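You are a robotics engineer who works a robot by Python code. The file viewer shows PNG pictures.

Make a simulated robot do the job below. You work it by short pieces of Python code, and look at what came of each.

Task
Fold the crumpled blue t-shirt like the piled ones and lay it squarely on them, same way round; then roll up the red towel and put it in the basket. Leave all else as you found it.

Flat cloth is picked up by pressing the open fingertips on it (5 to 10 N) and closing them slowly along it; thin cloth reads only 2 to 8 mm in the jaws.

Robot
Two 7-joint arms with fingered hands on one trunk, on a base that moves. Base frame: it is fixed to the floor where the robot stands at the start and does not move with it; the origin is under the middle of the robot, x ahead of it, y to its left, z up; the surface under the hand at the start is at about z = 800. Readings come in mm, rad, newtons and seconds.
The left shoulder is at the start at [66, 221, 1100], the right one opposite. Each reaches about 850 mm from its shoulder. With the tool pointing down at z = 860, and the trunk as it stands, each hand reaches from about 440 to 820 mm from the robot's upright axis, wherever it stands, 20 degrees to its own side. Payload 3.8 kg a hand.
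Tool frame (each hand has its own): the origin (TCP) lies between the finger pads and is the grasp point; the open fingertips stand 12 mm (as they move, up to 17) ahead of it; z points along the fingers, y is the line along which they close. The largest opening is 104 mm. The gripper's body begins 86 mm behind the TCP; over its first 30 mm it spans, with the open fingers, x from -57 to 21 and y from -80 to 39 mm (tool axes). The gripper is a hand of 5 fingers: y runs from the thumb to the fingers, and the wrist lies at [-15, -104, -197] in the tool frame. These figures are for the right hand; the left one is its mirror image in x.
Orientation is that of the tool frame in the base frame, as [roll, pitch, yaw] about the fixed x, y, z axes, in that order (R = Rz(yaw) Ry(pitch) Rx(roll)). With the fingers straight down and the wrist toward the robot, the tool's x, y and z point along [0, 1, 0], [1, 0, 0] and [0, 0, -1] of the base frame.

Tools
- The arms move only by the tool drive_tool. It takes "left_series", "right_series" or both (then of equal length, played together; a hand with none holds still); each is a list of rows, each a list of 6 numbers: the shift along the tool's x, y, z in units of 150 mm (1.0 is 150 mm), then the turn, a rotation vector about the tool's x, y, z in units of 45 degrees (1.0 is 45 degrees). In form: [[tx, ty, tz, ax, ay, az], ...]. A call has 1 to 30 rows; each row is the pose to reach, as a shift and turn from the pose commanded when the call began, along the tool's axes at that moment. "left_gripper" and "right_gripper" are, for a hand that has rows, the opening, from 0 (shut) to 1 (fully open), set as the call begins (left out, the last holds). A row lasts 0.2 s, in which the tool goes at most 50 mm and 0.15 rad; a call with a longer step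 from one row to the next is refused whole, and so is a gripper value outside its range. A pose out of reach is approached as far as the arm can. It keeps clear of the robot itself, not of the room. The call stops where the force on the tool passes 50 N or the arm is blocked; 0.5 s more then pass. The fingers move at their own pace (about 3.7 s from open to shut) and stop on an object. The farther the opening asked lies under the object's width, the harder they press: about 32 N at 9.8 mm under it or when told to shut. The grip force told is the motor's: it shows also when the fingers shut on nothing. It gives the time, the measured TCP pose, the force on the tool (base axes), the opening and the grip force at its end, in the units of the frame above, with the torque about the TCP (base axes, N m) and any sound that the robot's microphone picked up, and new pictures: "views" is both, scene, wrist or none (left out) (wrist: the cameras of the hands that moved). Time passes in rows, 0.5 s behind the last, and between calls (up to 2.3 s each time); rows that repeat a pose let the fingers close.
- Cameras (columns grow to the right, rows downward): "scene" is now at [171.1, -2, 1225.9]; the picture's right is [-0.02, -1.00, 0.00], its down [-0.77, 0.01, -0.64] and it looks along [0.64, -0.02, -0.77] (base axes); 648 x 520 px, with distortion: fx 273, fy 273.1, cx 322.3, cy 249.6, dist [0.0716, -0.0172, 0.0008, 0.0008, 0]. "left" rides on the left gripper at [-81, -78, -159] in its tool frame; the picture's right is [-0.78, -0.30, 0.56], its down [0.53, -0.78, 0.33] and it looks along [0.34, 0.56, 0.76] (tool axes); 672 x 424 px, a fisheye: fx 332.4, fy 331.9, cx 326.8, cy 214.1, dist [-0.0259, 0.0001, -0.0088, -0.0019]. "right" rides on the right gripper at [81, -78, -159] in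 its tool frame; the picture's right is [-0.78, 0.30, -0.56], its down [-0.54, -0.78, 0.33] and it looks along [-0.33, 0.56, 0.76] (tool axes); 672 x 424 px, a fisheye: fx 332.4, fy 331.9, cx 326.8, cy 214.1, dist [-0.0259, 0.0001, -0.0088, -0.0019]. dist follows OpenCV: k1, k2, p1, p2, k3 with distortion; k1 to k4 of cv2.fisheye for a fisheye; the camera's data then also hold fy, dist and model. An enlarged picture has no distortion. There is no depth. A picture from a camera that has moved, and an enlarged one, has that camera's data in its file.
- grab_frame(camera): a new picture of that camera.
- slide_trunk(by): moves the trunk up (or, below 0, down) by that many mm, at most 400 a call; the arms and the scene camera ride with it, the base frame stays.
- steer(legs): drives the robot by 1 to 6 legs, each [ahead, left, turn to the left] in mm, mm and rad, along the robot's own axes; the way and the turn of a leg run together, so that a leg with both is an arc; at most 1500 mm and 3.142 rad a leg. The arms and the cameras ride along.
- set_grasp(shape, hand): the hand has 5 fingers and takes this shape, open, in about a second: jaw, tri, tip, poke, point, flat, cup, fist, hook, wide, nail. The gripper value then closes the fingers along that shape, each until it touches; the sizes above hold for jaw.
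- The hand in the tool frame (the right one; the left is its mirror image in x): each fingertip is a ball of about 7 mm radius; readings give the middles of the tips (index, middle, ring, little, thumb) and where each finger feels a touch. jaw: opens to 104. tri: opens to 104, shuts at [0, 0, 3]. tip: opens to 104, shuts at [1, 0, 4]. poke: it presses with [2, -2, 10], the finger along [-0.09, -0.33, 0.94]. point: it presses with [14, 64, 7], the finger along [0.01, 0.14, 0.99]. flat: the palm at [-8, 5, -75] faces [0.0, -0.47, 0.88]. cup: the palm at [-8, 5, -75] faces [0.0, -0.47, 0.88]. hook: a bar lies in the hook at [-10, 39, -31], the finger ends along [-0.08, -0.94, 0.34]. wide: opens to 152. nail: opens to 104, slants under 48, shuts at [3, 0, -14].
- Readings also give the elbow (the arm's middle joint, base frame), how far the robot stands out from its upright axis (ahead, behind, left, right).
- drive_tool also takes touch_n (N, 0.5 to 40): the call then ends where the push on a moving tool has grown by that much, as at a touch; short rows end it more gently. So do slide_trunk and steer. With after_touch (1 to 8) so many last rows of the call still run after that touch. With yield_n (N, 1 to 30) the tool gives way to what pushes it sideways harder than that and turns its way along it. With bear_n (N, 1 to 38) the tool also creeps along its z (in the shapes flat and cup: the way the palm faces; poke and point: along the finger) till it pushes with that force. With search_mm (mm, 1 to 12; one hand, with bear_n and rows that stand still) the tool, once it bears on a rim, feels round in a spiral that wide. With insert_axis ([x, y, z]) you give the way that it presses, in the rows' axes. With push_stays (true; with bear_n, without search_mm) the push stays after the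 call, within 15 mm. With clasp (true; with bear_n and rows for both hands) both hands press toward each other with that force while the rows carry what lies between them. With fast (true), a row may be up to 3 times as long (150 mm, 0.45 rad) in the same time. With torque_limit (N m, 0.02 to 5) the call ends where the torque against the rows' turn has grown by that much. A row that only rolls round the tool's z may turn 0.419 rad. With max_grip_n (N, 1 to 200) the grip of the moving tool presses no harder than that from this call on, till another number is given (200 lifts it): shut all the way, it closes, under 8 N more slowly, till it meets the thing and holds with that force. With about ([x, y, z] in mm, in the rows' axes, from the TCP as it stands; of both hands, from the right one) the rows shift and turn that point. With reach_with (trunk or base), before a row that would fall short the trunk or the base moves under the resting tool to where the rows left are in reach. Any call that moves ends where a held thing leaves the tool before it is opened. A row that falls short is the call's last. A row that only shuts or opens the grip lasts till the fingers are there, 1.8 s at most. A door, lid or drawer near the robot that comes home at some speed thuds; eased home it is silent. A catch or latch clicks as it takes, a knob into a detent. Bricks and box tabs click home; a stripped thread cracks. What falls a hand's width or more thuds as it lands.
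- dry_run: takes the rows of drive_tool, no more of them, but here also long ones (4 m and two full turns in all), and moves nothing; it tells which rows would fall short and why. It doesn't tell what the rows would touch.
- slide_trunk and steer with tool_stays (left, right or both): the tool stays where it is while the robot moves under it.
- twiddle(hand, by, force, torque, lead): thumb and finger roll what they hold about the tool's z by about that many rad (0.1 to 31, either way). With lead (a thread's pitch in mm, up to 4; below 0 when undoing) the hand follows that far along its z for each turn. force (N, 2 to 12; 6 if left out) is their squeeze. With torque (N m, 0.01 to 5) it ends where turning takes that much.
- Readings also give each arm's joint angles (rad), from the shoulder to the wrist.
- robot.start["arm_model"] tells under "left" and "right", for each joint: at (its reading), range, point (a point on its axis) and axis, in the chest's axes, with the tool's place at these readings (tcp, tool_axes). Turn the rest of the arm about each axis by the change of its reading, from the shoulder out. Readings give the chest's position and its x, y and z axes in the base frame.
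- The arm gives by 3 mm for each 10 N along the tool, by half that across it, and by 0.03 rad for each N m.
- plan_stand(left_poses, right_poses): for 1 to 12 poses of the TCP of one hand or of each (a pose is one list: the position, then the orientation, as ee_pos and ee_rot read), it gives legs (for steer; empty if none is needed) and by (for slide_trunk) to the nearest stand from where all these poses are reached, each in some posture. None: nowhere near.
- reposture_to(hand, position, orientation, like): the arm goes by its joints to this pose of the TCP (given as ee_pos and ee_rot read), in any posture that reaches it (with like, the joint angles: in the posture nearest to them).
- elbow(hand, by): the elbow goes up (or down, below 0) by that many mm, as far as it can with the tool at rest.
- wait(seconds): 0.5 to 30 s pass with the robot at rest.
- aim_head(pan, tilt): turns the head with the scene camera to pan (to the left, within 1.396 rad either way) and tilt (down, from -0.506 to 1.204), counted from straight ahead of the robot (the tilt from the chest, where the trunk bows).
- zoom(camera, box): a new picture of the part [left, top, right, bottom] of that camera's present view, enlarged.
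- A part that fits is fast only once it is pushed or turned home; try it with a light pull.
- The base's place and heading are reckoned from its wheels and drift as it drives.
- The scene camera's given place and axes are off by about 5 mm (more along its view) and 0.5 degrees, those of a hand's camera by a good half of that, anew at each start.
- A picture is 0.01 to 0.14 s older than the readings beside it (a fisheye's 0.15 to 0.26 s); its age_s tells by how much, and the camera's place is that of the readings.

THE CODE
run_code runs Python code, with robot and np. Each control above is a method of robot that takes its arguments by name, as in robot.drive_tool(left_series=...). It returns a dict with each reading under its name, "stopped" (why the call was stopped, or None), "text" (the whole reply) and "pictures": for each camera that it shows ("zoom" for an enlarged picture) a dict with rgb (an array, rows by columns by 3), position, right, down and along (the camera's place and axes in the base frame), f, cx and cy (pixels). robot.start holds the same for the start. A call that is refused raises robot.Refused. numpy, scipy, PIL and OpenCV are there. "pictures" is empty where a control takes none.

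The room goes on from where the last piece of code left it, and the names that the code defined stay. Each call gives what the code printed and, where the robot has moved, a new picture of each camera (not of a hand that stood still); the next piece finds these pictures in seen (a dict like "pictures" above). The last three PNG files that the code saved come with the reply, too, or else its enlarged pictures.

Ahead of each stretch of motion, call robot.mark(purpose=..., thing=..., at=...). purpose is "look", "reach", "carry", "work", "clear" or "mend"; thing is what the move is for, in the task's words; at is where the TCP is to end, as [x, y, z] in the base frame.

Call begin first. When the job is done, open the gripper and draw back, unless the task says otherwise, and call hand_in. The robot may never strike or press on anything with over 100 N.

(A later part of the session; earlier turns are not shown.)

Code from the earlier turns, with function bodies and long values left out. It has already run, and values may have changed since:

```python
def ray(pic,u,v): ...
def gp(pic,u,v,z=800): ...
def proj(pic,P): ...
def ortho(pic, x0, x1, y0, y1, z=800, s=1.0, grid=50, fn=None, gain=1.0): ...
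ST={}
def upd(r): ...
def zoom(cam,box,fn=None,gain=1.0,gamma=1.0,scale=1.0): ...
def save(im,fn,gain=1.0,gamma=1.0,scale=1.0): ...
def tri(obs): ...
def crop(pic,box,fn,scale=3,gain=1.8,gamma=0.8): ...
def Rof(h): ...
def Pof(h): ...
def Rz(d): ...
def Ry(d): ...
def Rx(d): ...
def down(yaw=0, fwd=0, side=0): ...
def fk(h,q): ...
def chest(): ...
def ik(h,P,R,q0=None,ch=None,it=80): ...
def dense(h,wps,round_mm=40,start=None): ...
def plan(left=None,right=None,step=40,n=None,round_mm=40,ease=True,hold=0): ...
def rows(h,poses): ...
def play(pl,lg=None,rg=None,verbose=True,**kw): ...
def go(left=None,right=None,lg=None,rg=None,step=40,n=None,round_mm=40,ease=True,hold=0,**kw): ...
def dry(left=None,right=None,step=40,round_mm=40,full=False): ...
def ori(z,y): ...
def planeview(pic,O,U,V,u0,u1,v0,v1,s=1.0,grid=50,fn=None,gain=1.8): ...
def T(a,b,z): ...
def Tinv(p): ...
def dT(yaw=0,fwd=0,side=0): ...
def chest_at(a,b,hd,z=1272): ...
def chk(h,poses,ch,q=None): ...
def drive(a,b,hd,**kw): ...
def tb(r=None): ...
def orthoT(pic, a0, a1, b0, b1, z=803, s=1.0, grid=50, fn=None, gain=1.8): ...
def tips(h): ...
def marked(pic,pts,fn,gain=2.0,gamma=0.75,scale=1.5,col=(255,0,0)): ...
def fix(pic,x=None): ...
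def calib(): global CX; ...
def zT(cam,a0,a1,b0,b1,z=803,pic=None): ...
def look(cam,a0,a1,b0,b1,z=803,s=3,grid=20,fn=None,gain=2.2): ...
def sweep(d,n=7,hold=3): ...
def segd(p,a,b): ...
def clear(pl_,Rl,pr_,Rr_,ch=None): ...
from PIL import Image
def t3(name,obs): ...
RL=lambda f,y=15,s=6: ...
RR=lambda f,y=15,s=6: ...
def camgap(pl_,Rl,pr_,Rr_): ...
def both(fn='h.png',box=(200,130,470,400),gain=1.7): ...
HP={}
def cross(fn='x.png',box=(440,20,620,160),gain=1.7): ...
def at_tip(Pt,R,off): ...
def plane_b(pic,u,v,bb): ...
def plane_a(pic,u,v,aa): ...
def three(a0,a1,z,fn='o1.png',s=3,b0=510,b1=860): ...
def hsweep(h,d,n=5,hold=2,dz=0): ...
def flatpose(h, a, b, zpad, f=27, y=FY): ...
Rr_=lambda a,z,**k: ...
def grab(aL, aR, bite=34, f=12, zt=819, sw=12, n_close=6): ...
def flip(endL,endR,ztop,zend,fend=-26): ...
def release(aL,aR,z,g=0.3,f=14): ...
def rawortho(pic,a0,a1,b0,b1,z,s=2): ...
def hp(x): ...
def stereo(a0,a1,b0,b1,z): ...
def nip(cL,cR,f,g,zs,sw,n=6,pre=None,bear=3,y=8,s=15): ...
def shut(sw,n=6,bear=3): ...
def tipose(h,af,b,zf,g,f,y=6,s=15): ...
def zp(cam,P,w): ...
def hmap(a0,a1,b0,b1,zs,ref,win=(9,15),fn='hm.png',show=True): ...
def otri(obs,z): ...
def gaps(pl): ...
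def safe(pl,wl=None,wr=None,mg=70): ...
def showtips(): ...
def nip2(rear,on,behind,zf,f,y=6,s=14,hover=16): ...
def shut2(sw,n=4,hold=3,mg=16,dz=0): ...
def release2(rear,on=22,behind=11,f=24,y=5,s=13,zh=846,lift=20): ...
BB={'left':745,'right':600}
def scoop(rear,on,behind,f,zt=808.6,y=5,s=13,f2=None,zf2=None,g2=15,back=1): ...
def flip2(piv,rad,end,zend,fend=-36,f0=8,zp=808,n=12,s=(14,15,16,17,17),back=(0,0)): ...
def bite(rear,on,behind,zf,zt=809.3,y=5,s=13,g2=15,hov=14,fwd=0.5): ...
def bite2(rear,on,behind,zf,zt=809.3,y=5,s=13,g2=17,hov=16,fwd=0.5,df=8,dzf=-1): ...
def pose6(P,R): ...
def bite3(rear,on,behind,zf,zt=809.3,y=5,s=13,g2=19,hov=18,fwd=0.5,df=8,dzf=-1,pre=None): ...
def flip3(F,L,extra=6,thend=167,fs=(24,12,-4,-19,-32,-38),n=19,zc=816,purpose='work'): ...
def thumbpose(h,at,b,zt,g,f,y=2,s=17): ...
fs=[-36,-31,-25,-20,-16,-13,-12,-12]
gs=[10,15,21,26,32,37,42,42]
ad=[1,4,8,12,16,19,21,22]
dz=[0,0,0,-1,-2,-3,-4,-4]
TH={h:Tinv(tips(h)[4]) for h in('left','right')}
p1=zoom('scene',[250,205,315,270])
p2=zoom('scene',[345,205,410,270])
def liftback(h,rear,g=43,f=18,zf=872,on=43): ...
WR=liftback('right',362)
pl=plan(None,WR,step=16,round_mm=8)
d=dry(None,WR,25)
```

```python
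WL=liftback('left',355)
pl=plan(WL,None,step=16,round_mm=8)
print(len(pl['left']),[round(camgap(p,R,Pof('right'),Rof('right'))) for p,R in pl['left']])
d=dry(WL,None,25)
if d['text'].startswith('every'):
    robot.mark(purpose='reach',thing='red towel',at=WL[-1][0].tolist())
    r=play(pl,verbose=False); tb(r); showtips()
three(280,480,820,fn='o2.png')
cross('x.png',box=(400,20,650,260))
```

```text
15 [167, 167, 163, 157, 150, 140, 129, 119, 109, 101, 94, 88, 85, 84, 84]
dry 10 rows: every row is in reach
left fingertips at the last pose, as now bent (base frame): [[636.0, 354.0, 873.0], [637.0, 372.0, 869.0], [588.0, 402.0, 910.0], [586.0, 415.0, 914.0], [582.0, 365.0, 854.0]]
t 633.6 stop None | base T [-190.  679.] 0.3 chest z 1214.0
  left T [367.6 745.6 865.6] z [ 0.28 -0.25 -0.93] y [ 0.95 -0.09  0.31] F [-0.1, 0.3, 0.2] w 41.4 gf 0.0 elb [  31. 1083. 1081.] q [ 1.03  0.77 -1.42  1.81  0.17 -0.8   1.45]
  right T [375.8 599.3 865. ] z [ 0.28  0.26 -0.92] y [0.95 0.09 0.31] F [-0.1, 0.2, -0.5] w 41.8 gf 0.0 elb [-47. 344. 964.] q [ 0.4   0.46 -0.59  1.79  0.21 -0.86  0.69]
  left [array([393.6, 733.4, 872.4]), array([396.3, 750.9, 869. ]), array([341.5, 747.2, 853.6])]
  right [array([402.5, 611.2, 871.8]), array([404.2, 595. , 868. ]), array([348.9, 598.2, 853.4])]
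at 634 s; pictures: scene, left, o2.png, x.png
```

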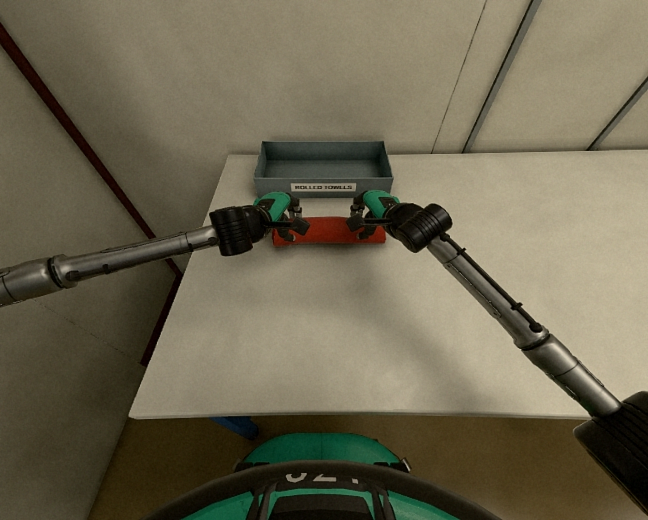

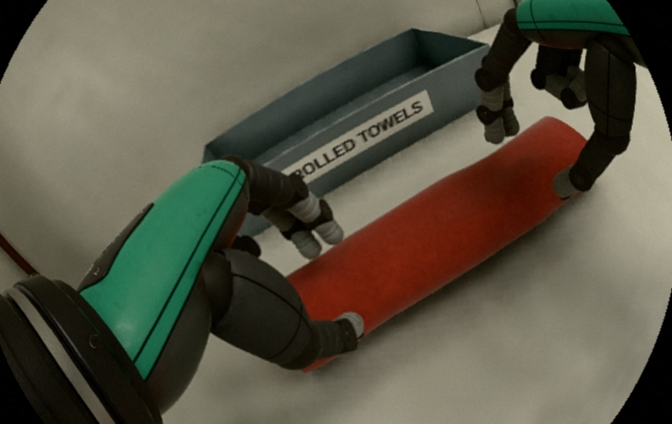

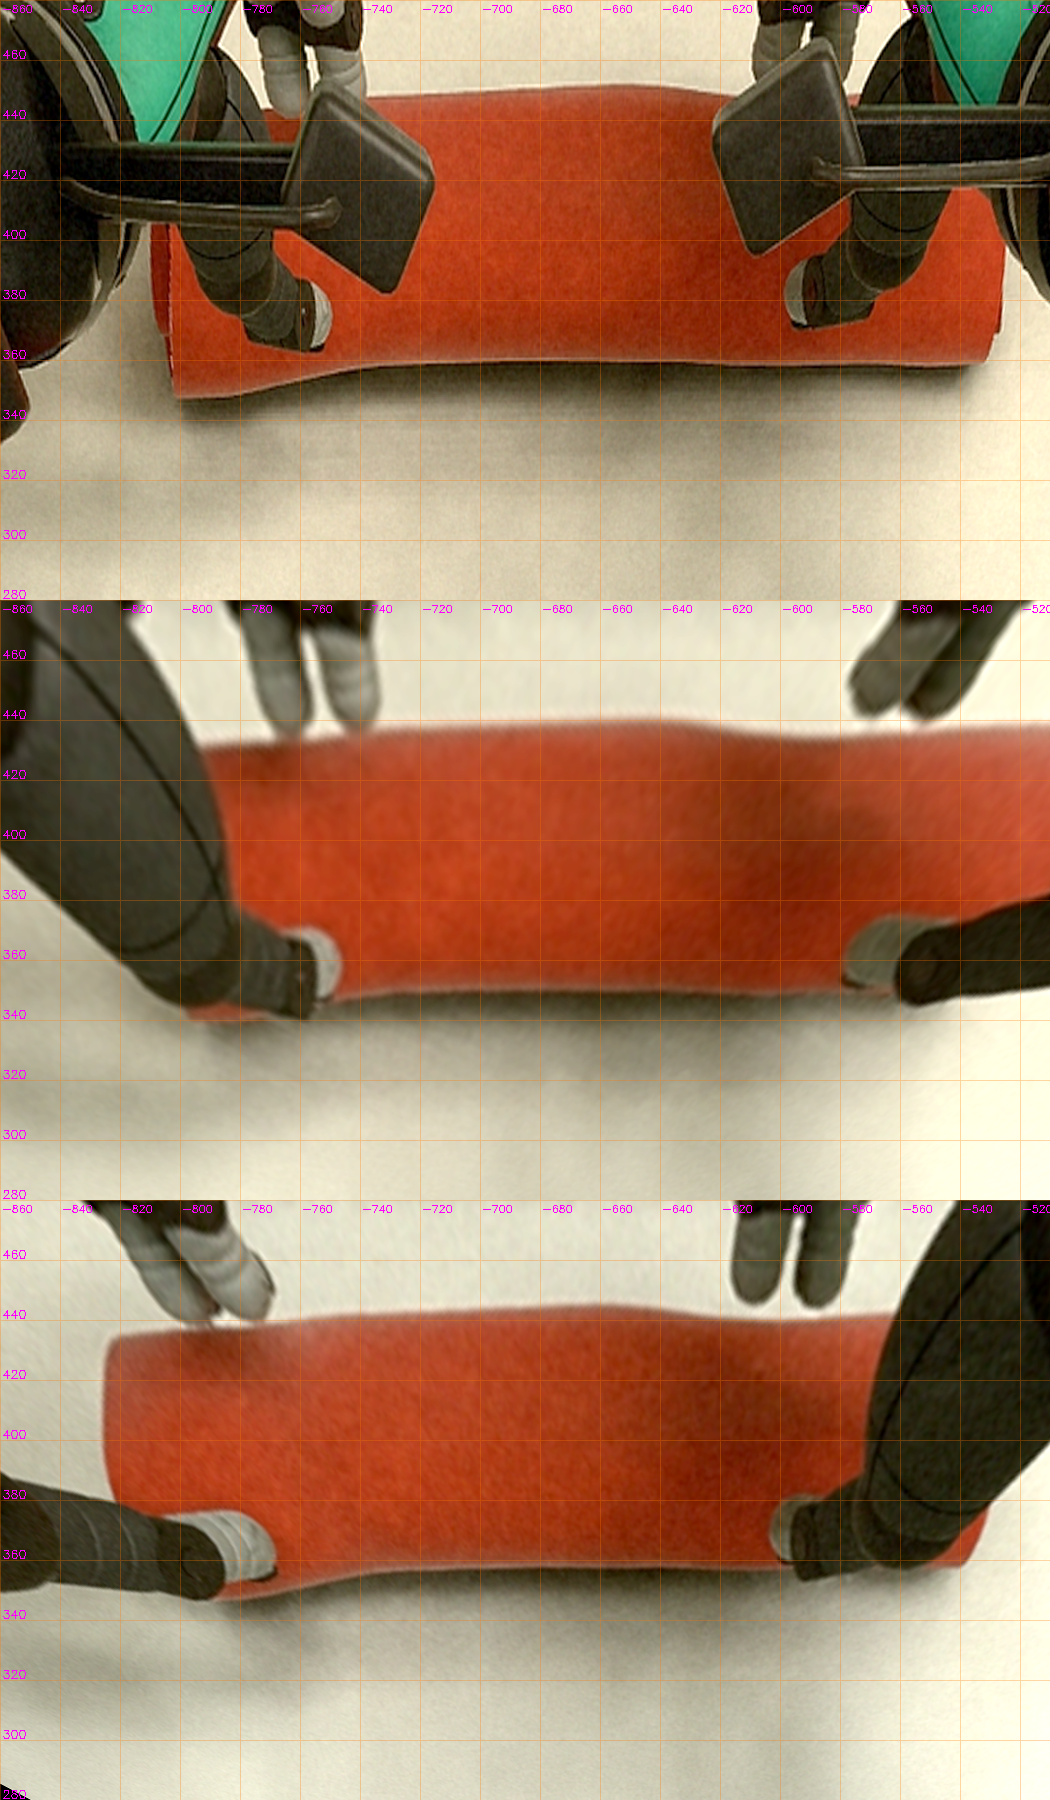

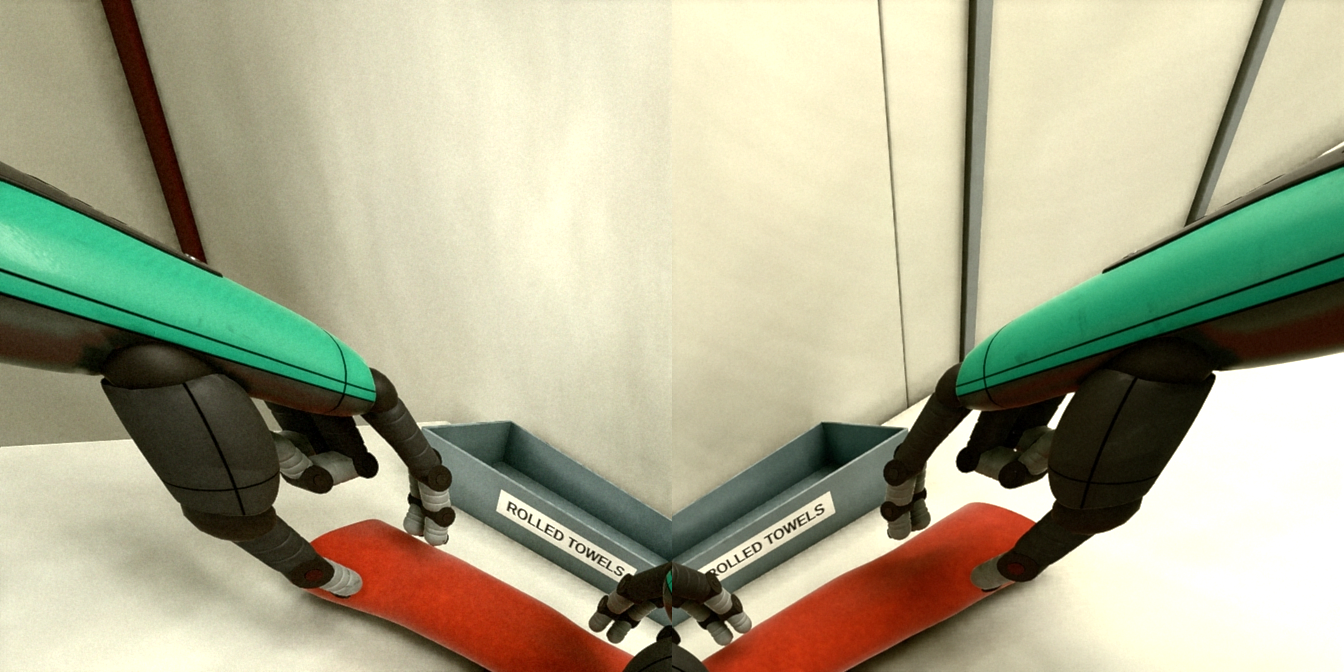

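```python
import cv2
p=zoom('left',[400,0,672,272])
P,R=Pof('right'),Rof('right')
ys=np.arange(-170,90,1/3.); zs=np.arange(-200,30,1/3.)
Y,Zz=np.meshgrid(ys,zs)
W=P+(np.stack([np.zeros_like(Y),Y,Zz],-1)@R.T)
d=W-np.array(p['position']); zc=d@np.array(p['along']); u=p['cx']+p['f']*(d@np.array(p['right']))/zc; v=p['cy']+p['f']*(d@np.array(p['down']))/zc
im=cv2.remap(p['rgb'],u.astype(np.float32),v.astype(np.float32),cv2.INTER_LINEAR); im=np.clip(im*1.8,0,255).astype(np.uint8).copy()
for y in range(-160,90,20):
    x=int((y+170)*3); cv2.line(im,(x,0),(x,im.shape[0]),(255,160,0),1); cv2.putText(im,str(y),(x+2,12),0,.4,(255,0,255),1)
for z in range(-200,30,20):
    x=int((z+200)*3); cv2.line(im,(0,x),(im.shape[1],x),(255,160,0),1); cv2.putText(im,str(z),(2,x+12),0,.4,(255,0,255),1)
Image.fromarray(im).save('side.png')
pb=zoom('scene',[240,120,410,215],'b.png',gain=1.7); HP['bs']=pb; print(pb['rgb'].shape)
pl_=zoom('left',[190,10,510,260]); pr_=zoom('right',[144,10,464,260]); HP['bl']=pl_; HP['br']=pr_; print(pl_['rgb'].shape)
Image.fromarray(np.clip(np.hstack([pl_['rgb'],pr_['rgb']])*1.7,0,255).astype(np.uint8)).save('bh.png')
```

```text
(520, 648, 3)
(672, 672, 3)
at 634 s; pictures: side.png, b.png, bh.png
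```

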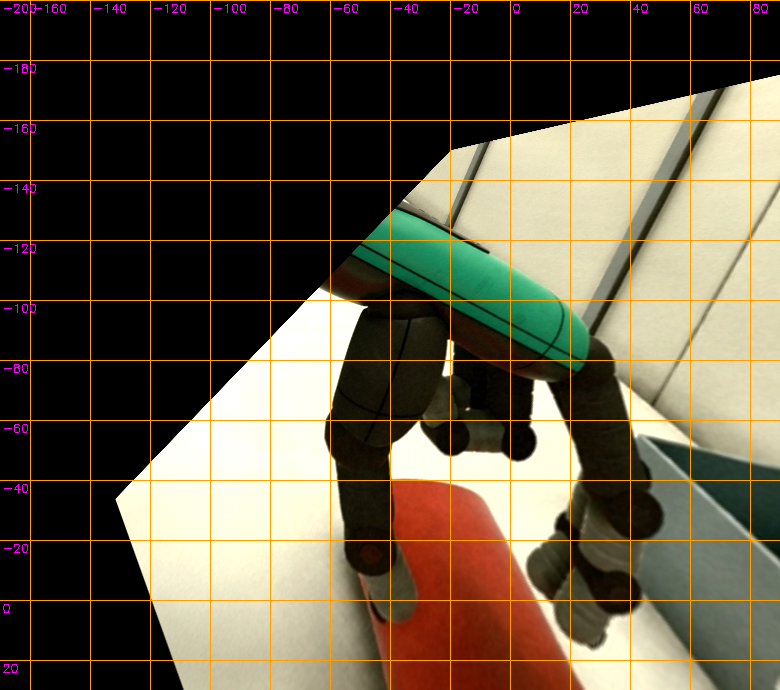

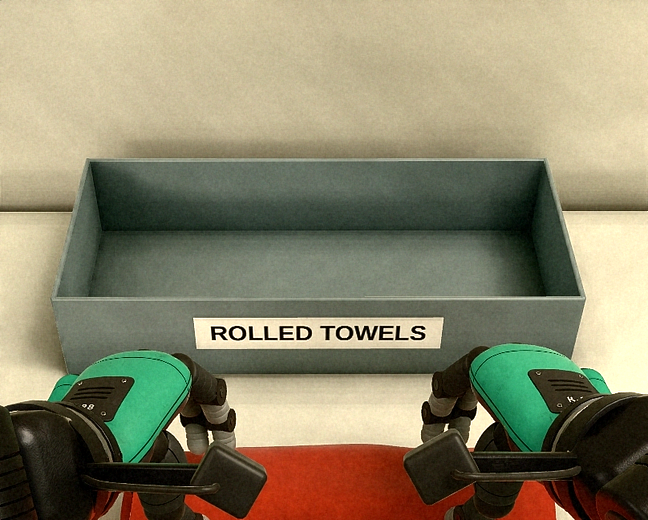

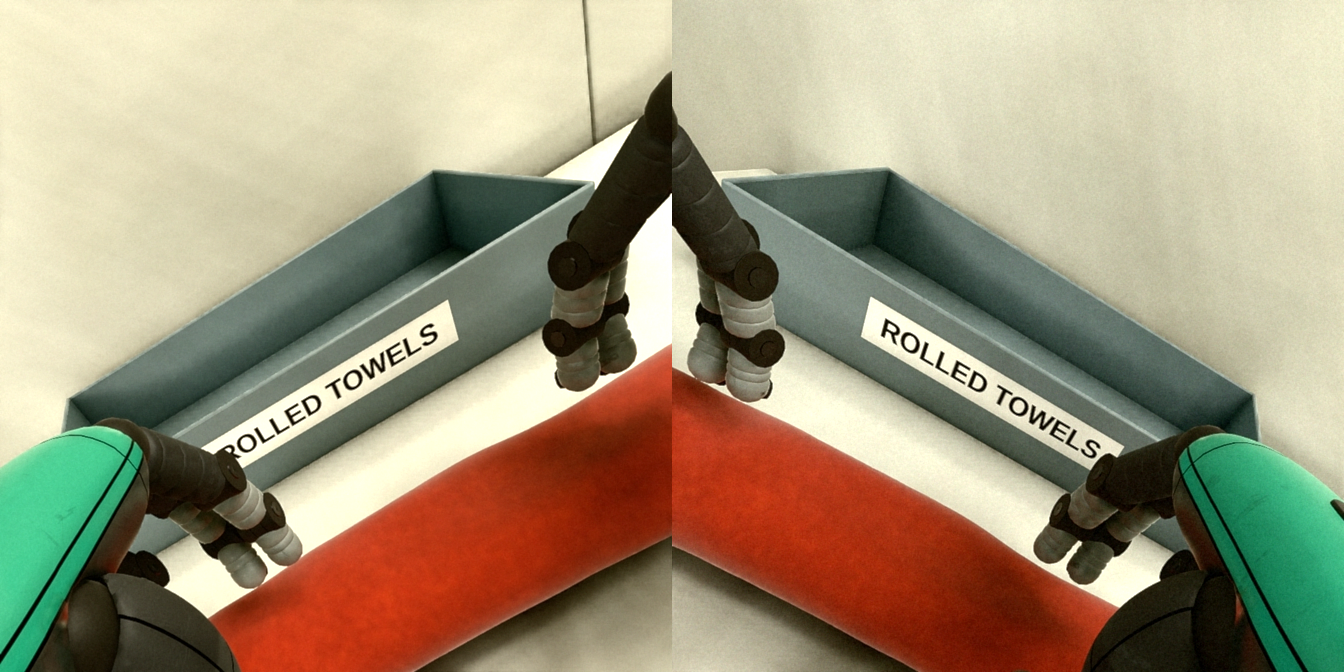

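```python
bs=fix(HP['bs']); bl=HP['bl']; br=HP['br']
for nm,obs in (('nearL',[(bs,52,298),(br,51,180)]),('nearR',[(bs,585,297),(bl,594,182)]),('farL',[(bs,87,159),(bl,69,399),(br,216,168)]),('farR',[(bs,548,159),(bl,434,170),(br,581,394)]),('floor farR',[(bs,529,231),(bl,449,246)]),('floor farL',[(bs,103,230),(br,203,243)])):
    X,res=tri(obs); print(nm,Tinv(X).round(1),res)
# wrist reach model
from scipy.spatial.transform import Rotation as Ro
def fk(h,q):
    am=robot.start['arm_model'][h]; pts=[np.array(p,float) for p in am['point']]; ax=[np.array(a,float) for a in am['axis']]
    tcp=np.array(am['tcp'],float); Rt=np.array(am['tool_axes'],float).T
    for i in range(7):
        Rr=Ro.from_rotvec(ax[i]/np.linalg.norm(ax[i])*(q[i]-am['at'][i])).as_matrix(); o=pts[i].copy()
        for j in range(i+1,7): pts[j]=o+Rr@(pts[j]-o); ax[j]=Rr@ax[j]
        tcp=o+Rr@(tcp-o); Rt=Rr@Rt
    return pts,tcp,Rt
q=list(ST['right_joint angles'])
for q4 in (0.035,0.3,0.5,0.7,1.0):
    q[3]=q4; pts,tcp,Rt=fk('right',q); print(q4,np.linalg.norm(pts[5]-pts[1]).round(1),(Rt.T@(pts[5]-tcp)).round())
p=robot.grab_frame(camera='scene')['pictures']['scene']
def hit(pic,u,v,z):
    d=ray(pic,u,v); o=np.array(pic['position'],float); return o+d*(z-o[2])/d[2]
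zb=fix(zoom('scene',[170,380,450,520],'base.png',gain=2.2)); HP['zb']=zb
for a_,f_ in ((700,10),(720,20),(680,26),(700,26),(730,26)):
    r=robot.plan_stand(left_poses=[pose6(T(a_,745,826),RL(f_,5,15))],right_poses=[pose6(T(a_,600,826),RR(f_,5,15))]); print(a_,f_,r.get('legs'),r.get('by'))
```

```text
nearL [547.7 872.7 865.6] [2.8 2.8]
nearR [536.3 491.6 873.2] [5.9 5.9]
farL [736.9 872.4 864.2] [2.7 5.  4.4]
farR [725.4 494.7 868.4] [5.5 7.6 8.4]
floor farR [715.7 498.4 809.9] [4.9 4.9]
floor farL [734.1 871.3 800.2] [1.7 1.7]
0.035 620.9 [ -15. -104. -197.]
0.3 621.9 [ -15. -104. -197.]
0.5 615.4 [ -15. -104. -197.]
0.7 602.8 [ -15. -104. -197.]
1.0 572.8 [ -15. -104. -197.]
700 10 None None
720 20 None None
680 26 None None
700 26 None None
730 26 None None
at 634 s; pictures: scene, base.png
```

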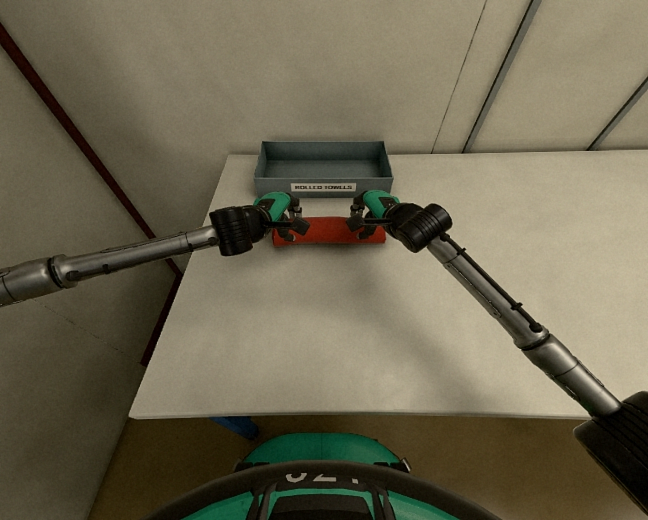

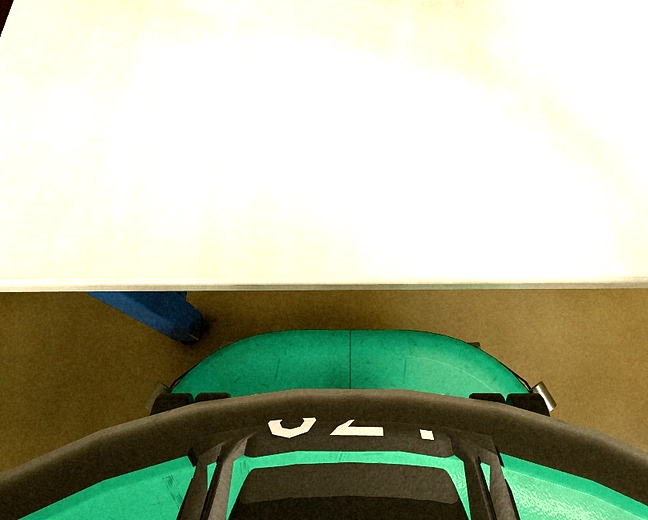

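```python
def bite4(rear,on,behind,zf,zt=809.3,y=5,s=13,g2=19,hov=18,fwd=0.5,df=8,dzf=-1):
    dz=zf-zt+2.6; f=np.degrees(np.arctan2(dz/np.cos(np.radians(s)),on+behind)); g=(on+behind)/np.cos(np.radians(f))-15.8
    W={h:[tipose(h,rear[h]+on-3,BB[h],zf+hov+6,g,f,y,s),tipose(h,rear[h]+on,BB[h],zf,g,f,y,s)] for h in('left','right')}
    pl=plan(W['left'],W['right'],12,round_mm=7)
    n=int(round((g-g2)/5.4))+1; us=[min(1,(i+1)*5.4/(g-g2)) for i in range(n)]
    p2={h:[tipose(h,rear[h]+on+fwd*u,BB[h],zf+dzf*u,g+(g2-g)*u,f+df*u,y,s) for u in us] for h in('left','right')}
    print('g',round(g,1),'f',round(f,1))
    if not safe(pl,W['left']+p2['left'][-1:],W['right']+p2['right'][-1:]): return None
    robot.mark(purpose='reach',thing='red towel',at=W['right'][-1][0].tolist())
    r=play(pl,lg=g/104,rg=g/104,verbose=False); tb(r); showtips()
    r=play(p2,lg=g2/104,rg=g2/104,verbose=False); tb(r); showtips(); return r
r=bite4({'left':357,'right':367},46,11,823.5)
if r is not None and not r['stopped']:
    r=shut2(3,n=3,hold=1,mg=16)
cross('x.png'); three(300,500,820,fn='o2.png')
```

```text
g 43.8 f 16.8
gap 81 ok True
t 635.3 stop None | base T [-190.  679.] 0.3 chest z 1214.1
  left T [372.7 744.6 822.9] z [ 0.27 -0.25 -0.93] y [ 0.95 -0.08  0.3 ] F [0.2, 0.6, 3.8] w 43.7 gf 0.0 elb [  31. 1068. 1062.] q [ 0.96  0.71 -1.41  1.68  0.1  -0.73  1.47]
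  right T [382.5 600.9 822.7] z [ 0.27  0.25 -0.93] y [0.95 0.08 0.3 ] F [-0.8, 1.0, 4.2] w 44.1 gf 0.1 elb [-48. 356. 958.] q [ 0.4   0.41 -0.61  1.66  0.17 -0.77  0.69]
  left [array([401. , 732.2, 830. ]), array([402.2, 749.8, 825.7]), array([345.8, 746.9, 811.1])]
  right [array([410.1, 612.7, 829.4]), array([413.1, 596.1, 826.1]), array([355.5, 599.6, 810.4])]
t 637.0 stop None | base T [-190.  679.] 0.3 chest z 1213.3
  left T [383.7 744.2 822.9] z [ 0.38 -0.26 -0.89] y [ 0.9  -0.09  0.42] F [-1.2, -1.5, 5.7] w 23.2 gf 14.4 elb [  22. 1066. 1047.] q [ 0.89  0.7  -1.38  1.66 -0.15 -0.67  1.6 ]
  right T [393.7 600.9 823.9] z [ 0.39  0.26 -0.88] y [0.91 0.08 0.42] F [-1.8, 2.4, 6.9] w 21.3 gf 11.0 elb [-59. 363. 951.] q [ 0.35  0.39 -0.58  1.63  0.05 -0.61  0.71]
  left [array([399.7, 733.1, 829.5]), array([402.8, 749. , 825.8]), array([372.3, 744.1, 816.6])]
  right [array([409.8, 611.4, 829.4]), array([412. , 595.7, 827.1]), array([383.7, 603.3, 819.2])]
t 638.0 stop None | base T [-190.  679.] 0.3 chest z 1213.3
  left T [386.7 743.6 822.6] z [ 0.38 -0.26 -0.88] y [ 0.9  -0.09  0.42] F [-1.8, -1.2, 6.7] w 20.9 gf 16.1 elb [  24. 1063. 1047.] q [ 0.89  0.69 -1.38  1.64 -0.14 -0.66  1.59]
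  right T [396.3 601.1 824.4] z [ 0.39  0.26 -0.88] y [0.91 0.08 0.42] F [-2.5, 1.9, 7.1] w 19.0 gf 15.8 elb [-56. 364. 951.] q [ 0.36  0.38 -0.58  1.62  0.05 -0.61  0.71]
  left [array([402. , 732.9, 828.3]), array([405.4, 749.6, 825.1]), array([375.9, 744.4, 815.2])]
  right [array([412.4, 611.6, 829.9]), array([415.1, 594.3, 827.5]), array([386.4, 603.5, 819.7])]
[[-8.6, 17.2, 3.7], [8.8, 17.5, 3.4], [24.9, -4.0, -66.4], [36.8, -4.4, -70.5], [0.3, -12.9, 2.2]] [[8.4, 17.6, 4.1], [-9.2, 17.8, 2.7], [-26.2, -4.4, -65.8], [-37.0, -4.2, -69.8], [3.1, -10.8, 0.9]]
at 638 s; pictures: scene, right, left, x.png, o2.png
```

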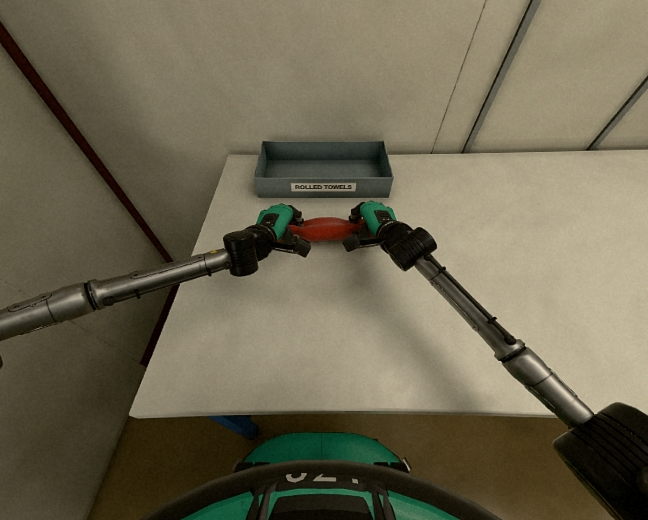

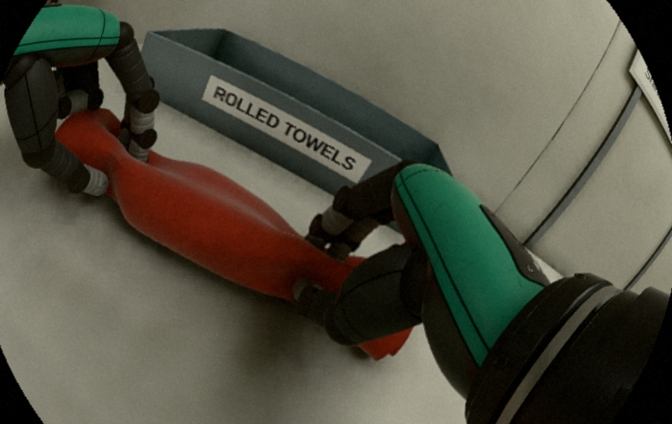

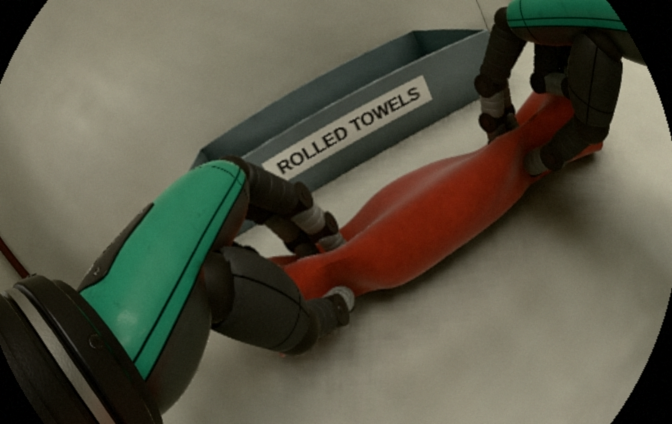

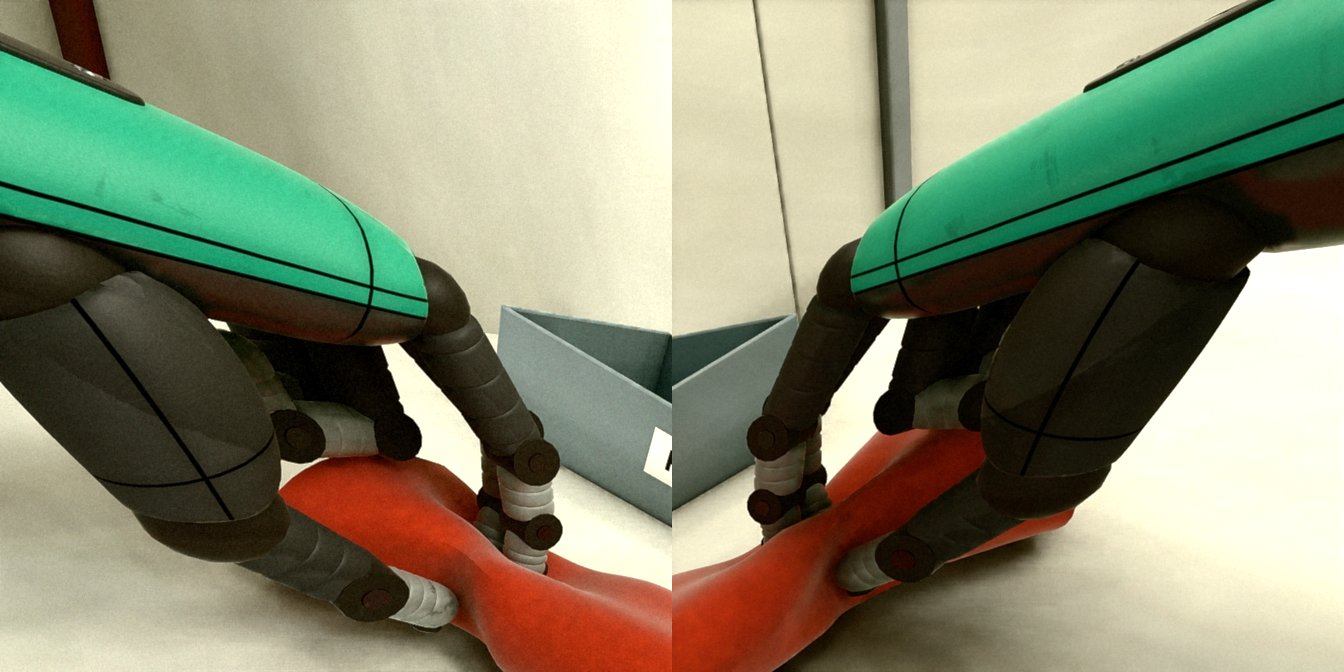

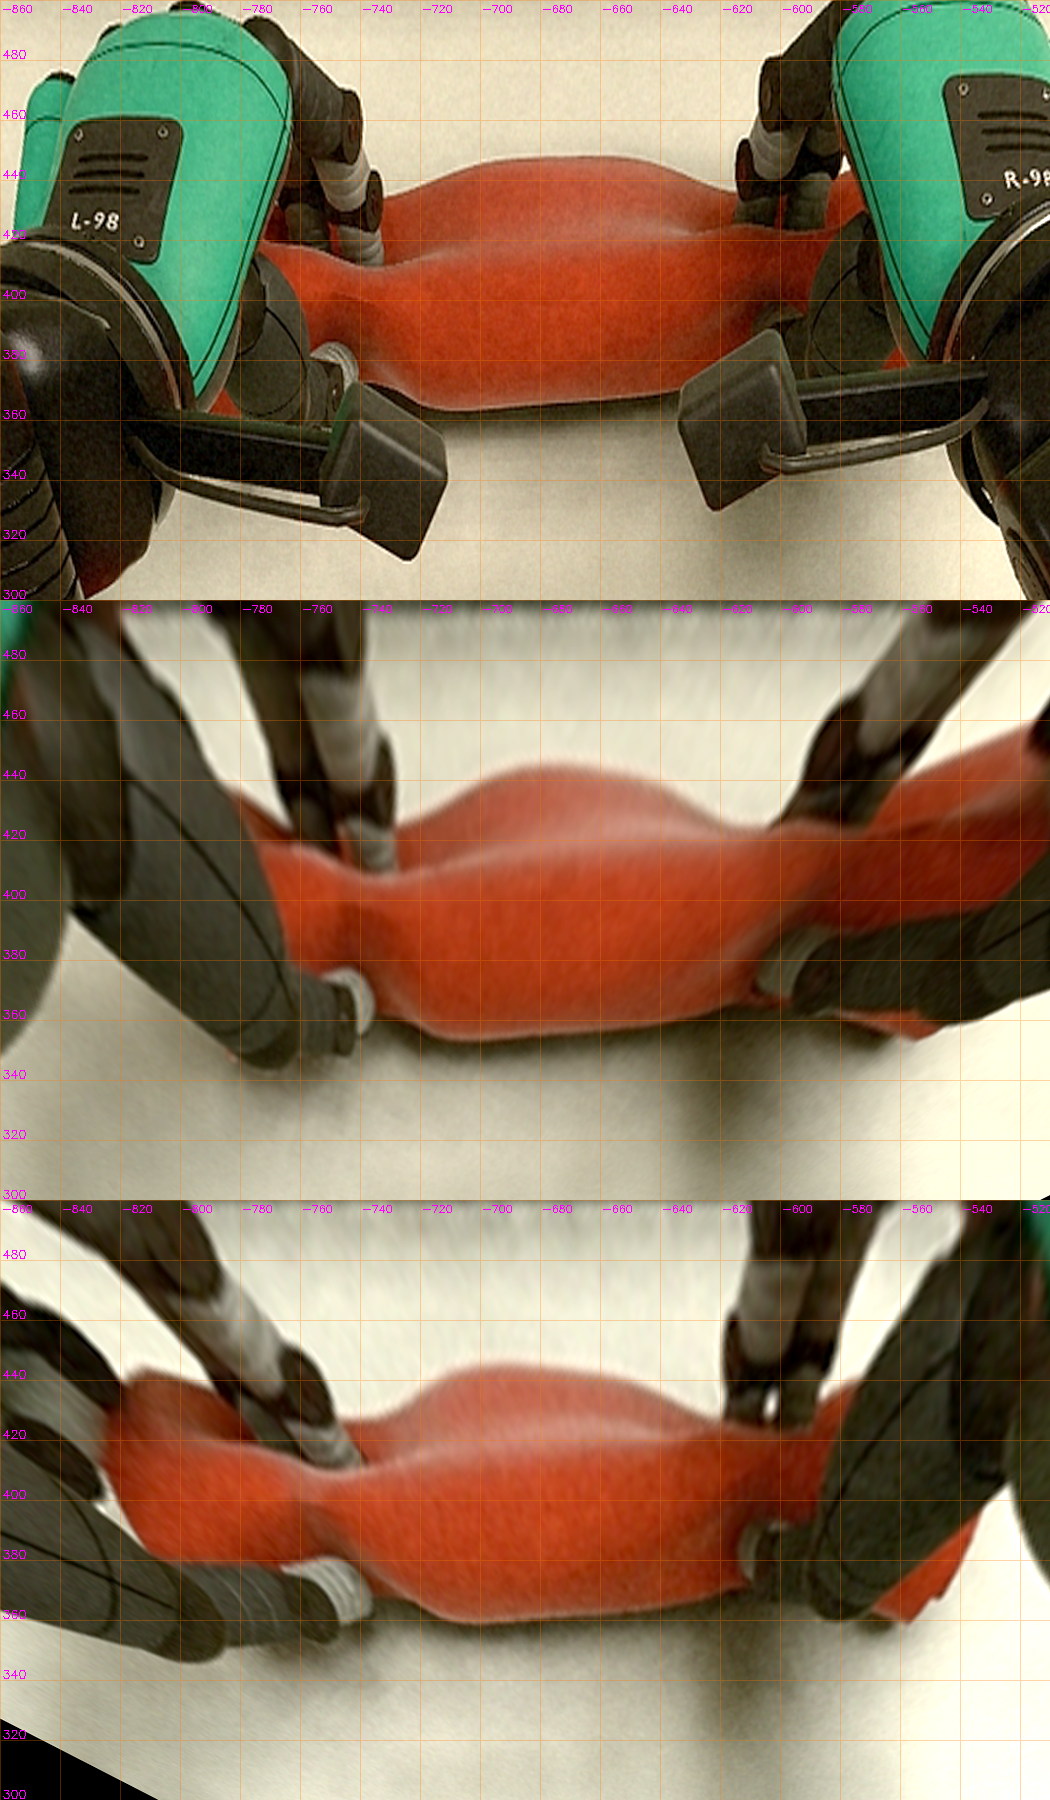

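```python
bL,bR=744.0,601.0
def pair(a,z,f,db=12,s=13,y=5,da=-6):
    return (T(a+da,bL+db,z),RL(f,y,s)),(T(a,bR+db,z),RR(f,y,s))
wp=[pair(402,880,25,0,da=-9),pair(440,965,26,3,da=-8),pair(520,985,27,8,14),pair(605,980,28,12,15)]
WL=[w[0] for w in wp]; WR=[w[1] for w in wp]
pl=plan(WL,WR,step=20,round_mm=30); print(len(pl['left']))
if safe(pl,WL,WR,mg=68):
    robot.mark(purpose='carry',thing='red towel',at=pair(636,828,24)[1][0].tolist())
    r=play(pl,verbose=False); tb(r); showtips()
both('h.png',box=(150,60,640,424))
p=zoom('scene',[230,70,420,230],'b.png',gain=1.7)
```

```text
19
gap 83 ok True
t 643.3 stop None | base T [-190.  679.] 0.3 chest z 1213.7
  left T [602.2 758.5 974.9] z [ 0.43 -0.29 -0.86] y [ 0.88 -0.07  0.46] F [0.0, -0.3, -0.3] w 17.5 gf 16.0 elb [ 125.  951. 1152.] q [ 1.44  0.27 -1.55  0.72  0.97 -0.28  0.78]
  right T [607.9 611.9 972.2] z [ 0.42  0.29 -0.86] y [0.89 0.08 0.46] F [0.0, 1.2, -1.1] w 14.8 gf 16.5 elb [ 115.  454. 1100.] q [ 1.18  0.08 -0.63  0.62  0.63 -0.47  0.2 ]
  left [array([615.8, 747.6, 982.8]), array([620.4, 764.9, 977.3]), array([591.8, 759.1, 967. ])]
  right [array([621.6, 624.4, 977.1]), array([624.7, 607.4, 973.5]), array([596.9, 614.4, 965.9])]
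at 643 s; pictures: scene, right, left, h.png, b.png
```

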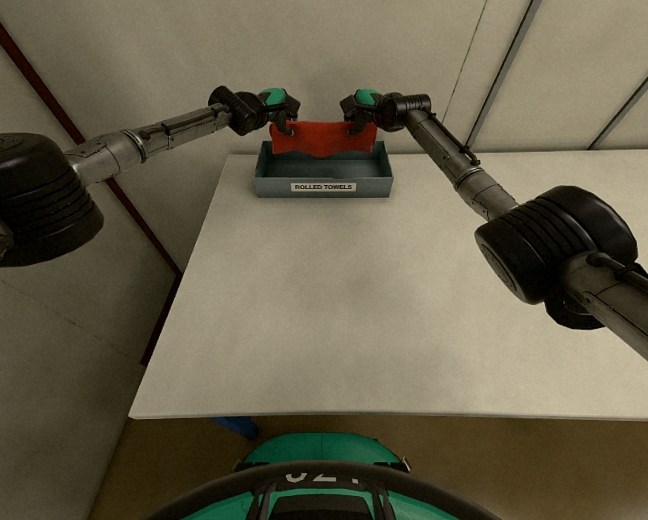

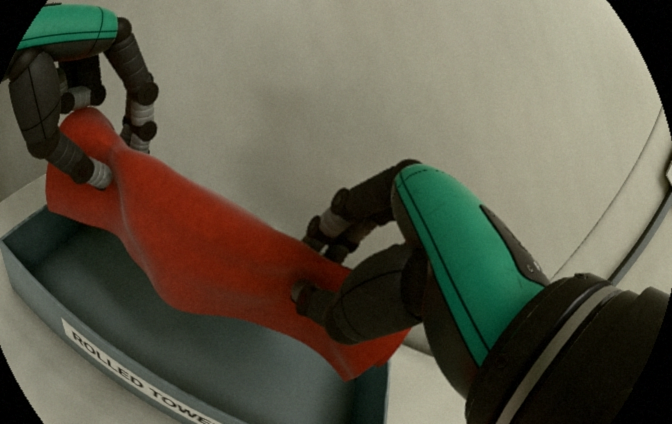

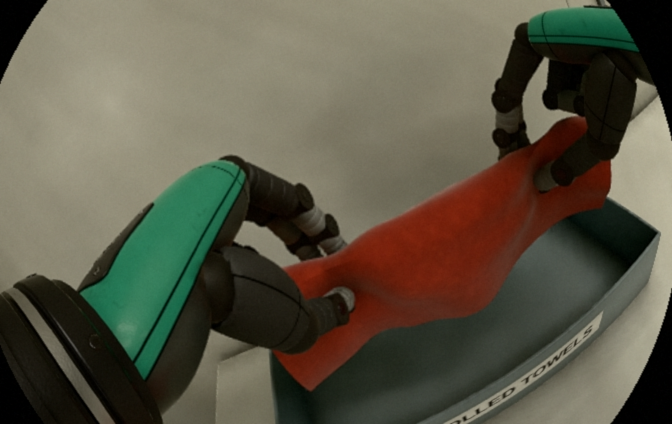

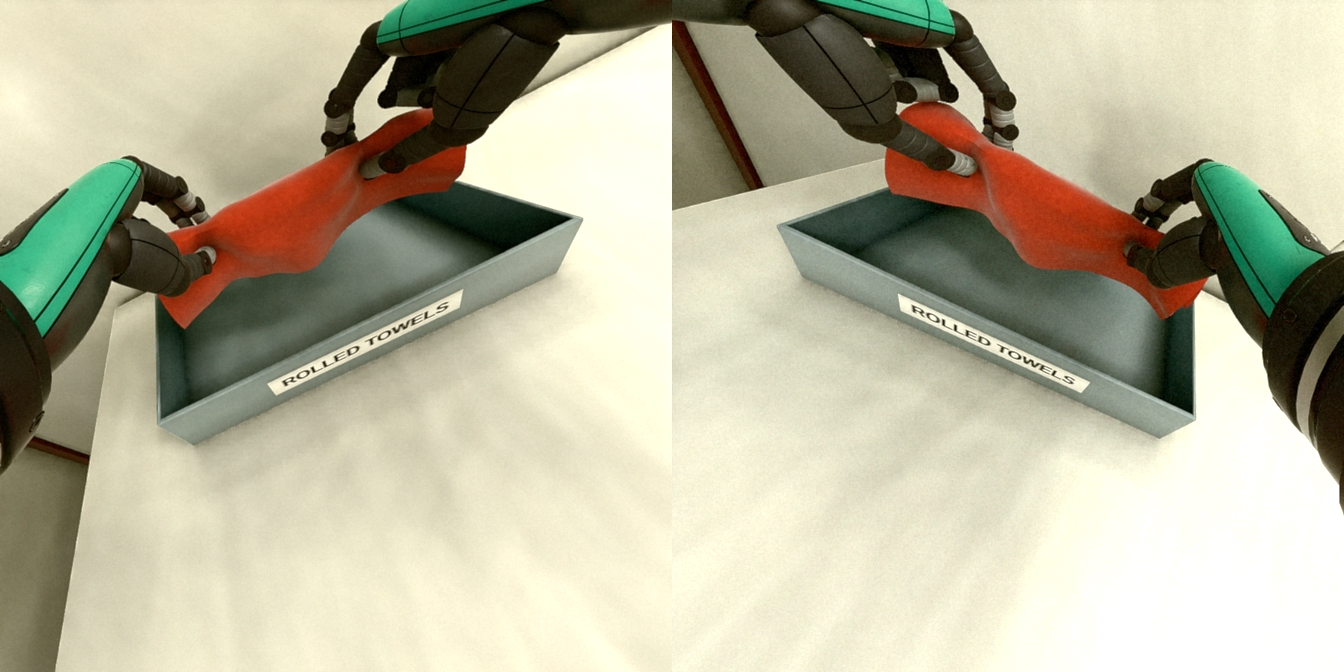

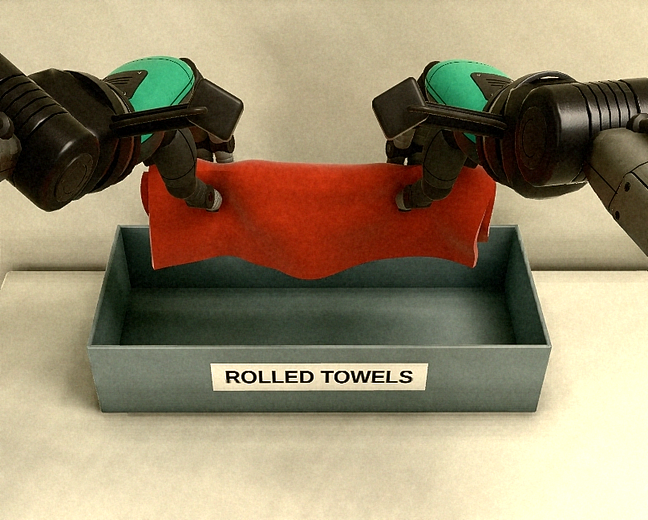

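```python
ps=fix(p); 
for nm,obs in (('flapL',[(ps,154,269),(HP['left'],184,329),(HP['right'],218,190)]),('flapR',[(ps,475,268),(HP['right'],488,319),(HP['left'],453,190)]),('flapM',[(ps,315,279),(HP['left'],305,272),(HP['right'],358,268)])):
    X,res=tri(obs); print(nm,Tinv(X).round(1),res)
robot.mark(purpose='carry',thing='red towel',at=pair(636,828,24)[1][0].tolist())
r=robot.slide_trunk(by=-150,tool_stays='both'); tb(r); showtips(); print(chest())
both('h.png',box=(150,60,640,424))
p=zoom('scene',[210,20,440,220],'b.png',gain=1.7)
```

```text
flapL [572.7 809.2 921.5] [3.6 4.8 2.6]
flapR [573.2 562.5 925.6] [4.1 7.1 4.5]
flapM [576.2 687.2 910.3] [3.8 5.2 1.6]
t 646.2 stop None | base T [-190.  679.] 0.3 chest z 1058.1
  left T [601.6 758.5 975.7] z [ 0.43 -0.29 -0.86] y [ 0.88 -0.07  0.47] F [0.1, -1.1, -0.1] w 17.5 gf 16.2 elb [ 160. 1024. 1048.] q [ 1.82  0.53 -1.4   1.24  0.91 -0.68  0.89]
  right T [607.6 612.1 973.5] z [ 0.42  0.29 -0.86] y [0.88 0.08 0.46] F [-0.1, 1.5, -0.9] w 14.8 gf 15.9 elb [166. 409. 946.] q [ 1.39  0.23 -0.57  1.2   0.51 -0.96  0.44]
  left [array([615.2, 747.6, 983.6]), array([619.8, 764.8, 978.2]), array([591.2, 759.1, 967.7])]
  right [array([621.7, 623. , 978.4]), array([624.4, 607.6, 975. ]), array([596.7, 614.6, 967.1])]
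(array([ 100.9,  270.5, 1058.1]), array([[ 0.9635, -0.0577,  0.2613],
       [ 0.0557,  0.9983,  0.0151],
       [-0.2617,  0.    ,  0.9651]]))
at 647 s; pictures: scene, h.png, b.png
```

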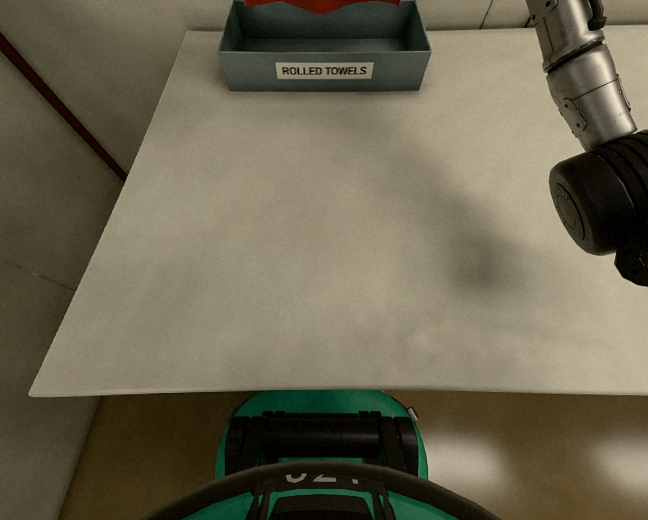

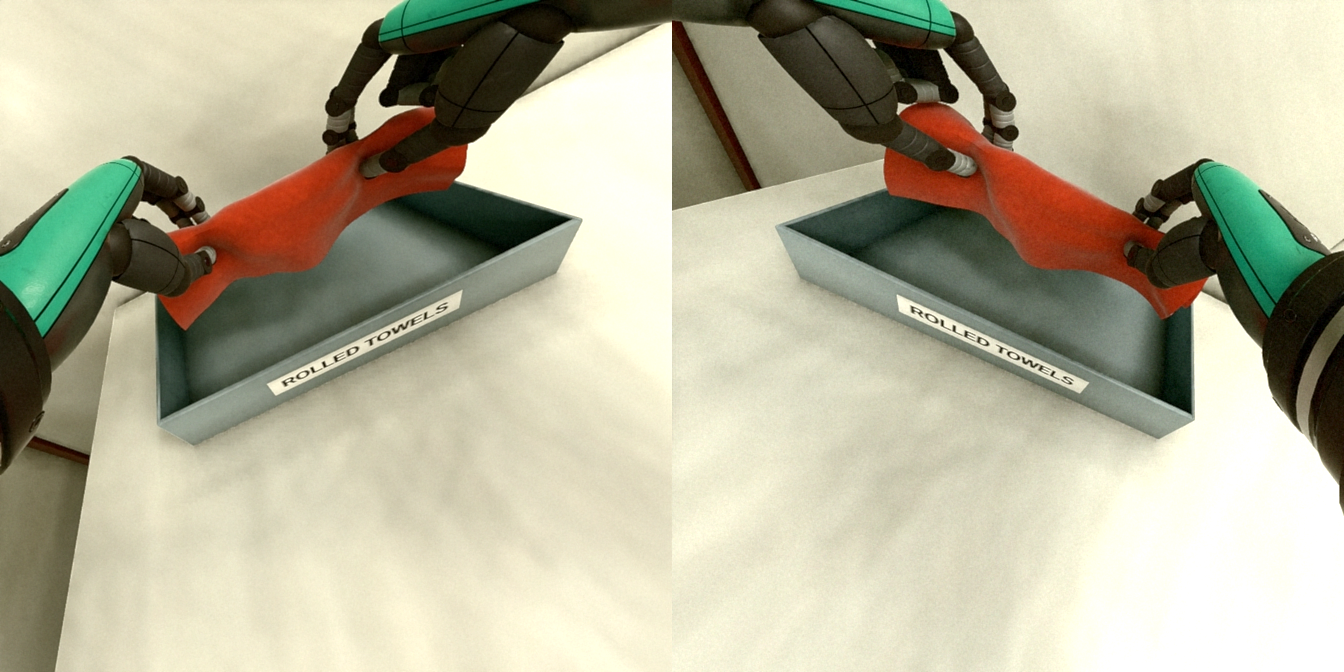

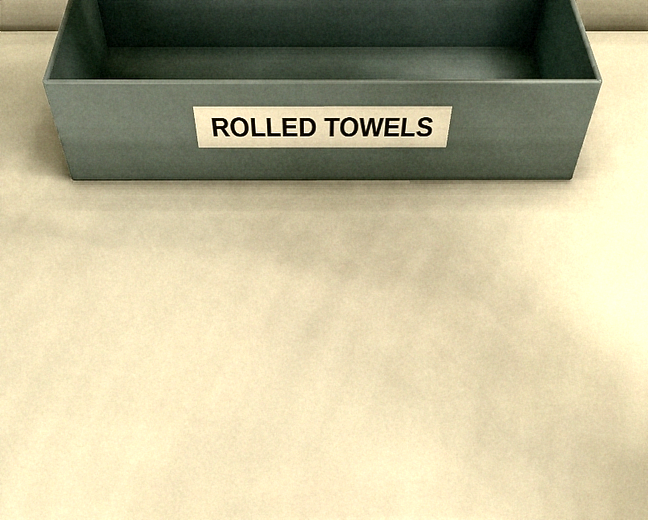

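```python
wp=[pair(660,940,34,12,15),pair(686,885,40,12,15),pair(684,866,40,12,15),pair(664,855,35,12,15),pair(646,843,29,12,14),pair(632,830,23,12,13)]
WL=[w[0] for w in wp]; WR=[w[1] for w in wp]
pl=plan(WL,WR,n=20,round_mm=8); print(len(pl['left']),[Tinv(p).round()[[0,2]].tolist() for p,R in pl['right']])
ok=safe(pl,WL,WR,mg=68)
d=robot.dry_run(left_series=rows('left',pl['left']),right_series=rows('right',pl['right'])); print(d['text'][:900])
```

```text
20 [[612.0, 971.0], [621.0, 965.0], [632.0, 958.0], [643.0, 951.0], [654.0, 944.0], [662.0, 935.0], [668.0, 923.0], [674.0, 911.0], [679.0, 899.0], [684.0, 887.0], [685.0, 874.0], [680.0, 864.0], [671.0, 859.0], [663.0, 854.0], [656.0, 849.0], [649.0, 845.0], [643.0, 840.0], [638.0, 835.0], [634.0, 832.0], [632.0, 830.0]]
gap 82 ok True
every row is in reach
left fingertips at the last pose, as now bent (base frame): [[880.0, 379.0, 835.0], [883.0, 397.0, 831.0], [840.0, 429.0, 882.0], [839.0, 442.0, 883.0], [854.0, 389.0, 823.0]]
right fingertips at the last pose, as now bent (base frame): [[894.0, 259.0, 833.0], [896.0, 242.0, 830.0], [859.0, 203.0, 881.0], [859.0, 191.0, 882.0], [869.0, 249.0, 823.0]]
at 647 s; pictures: scene
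```

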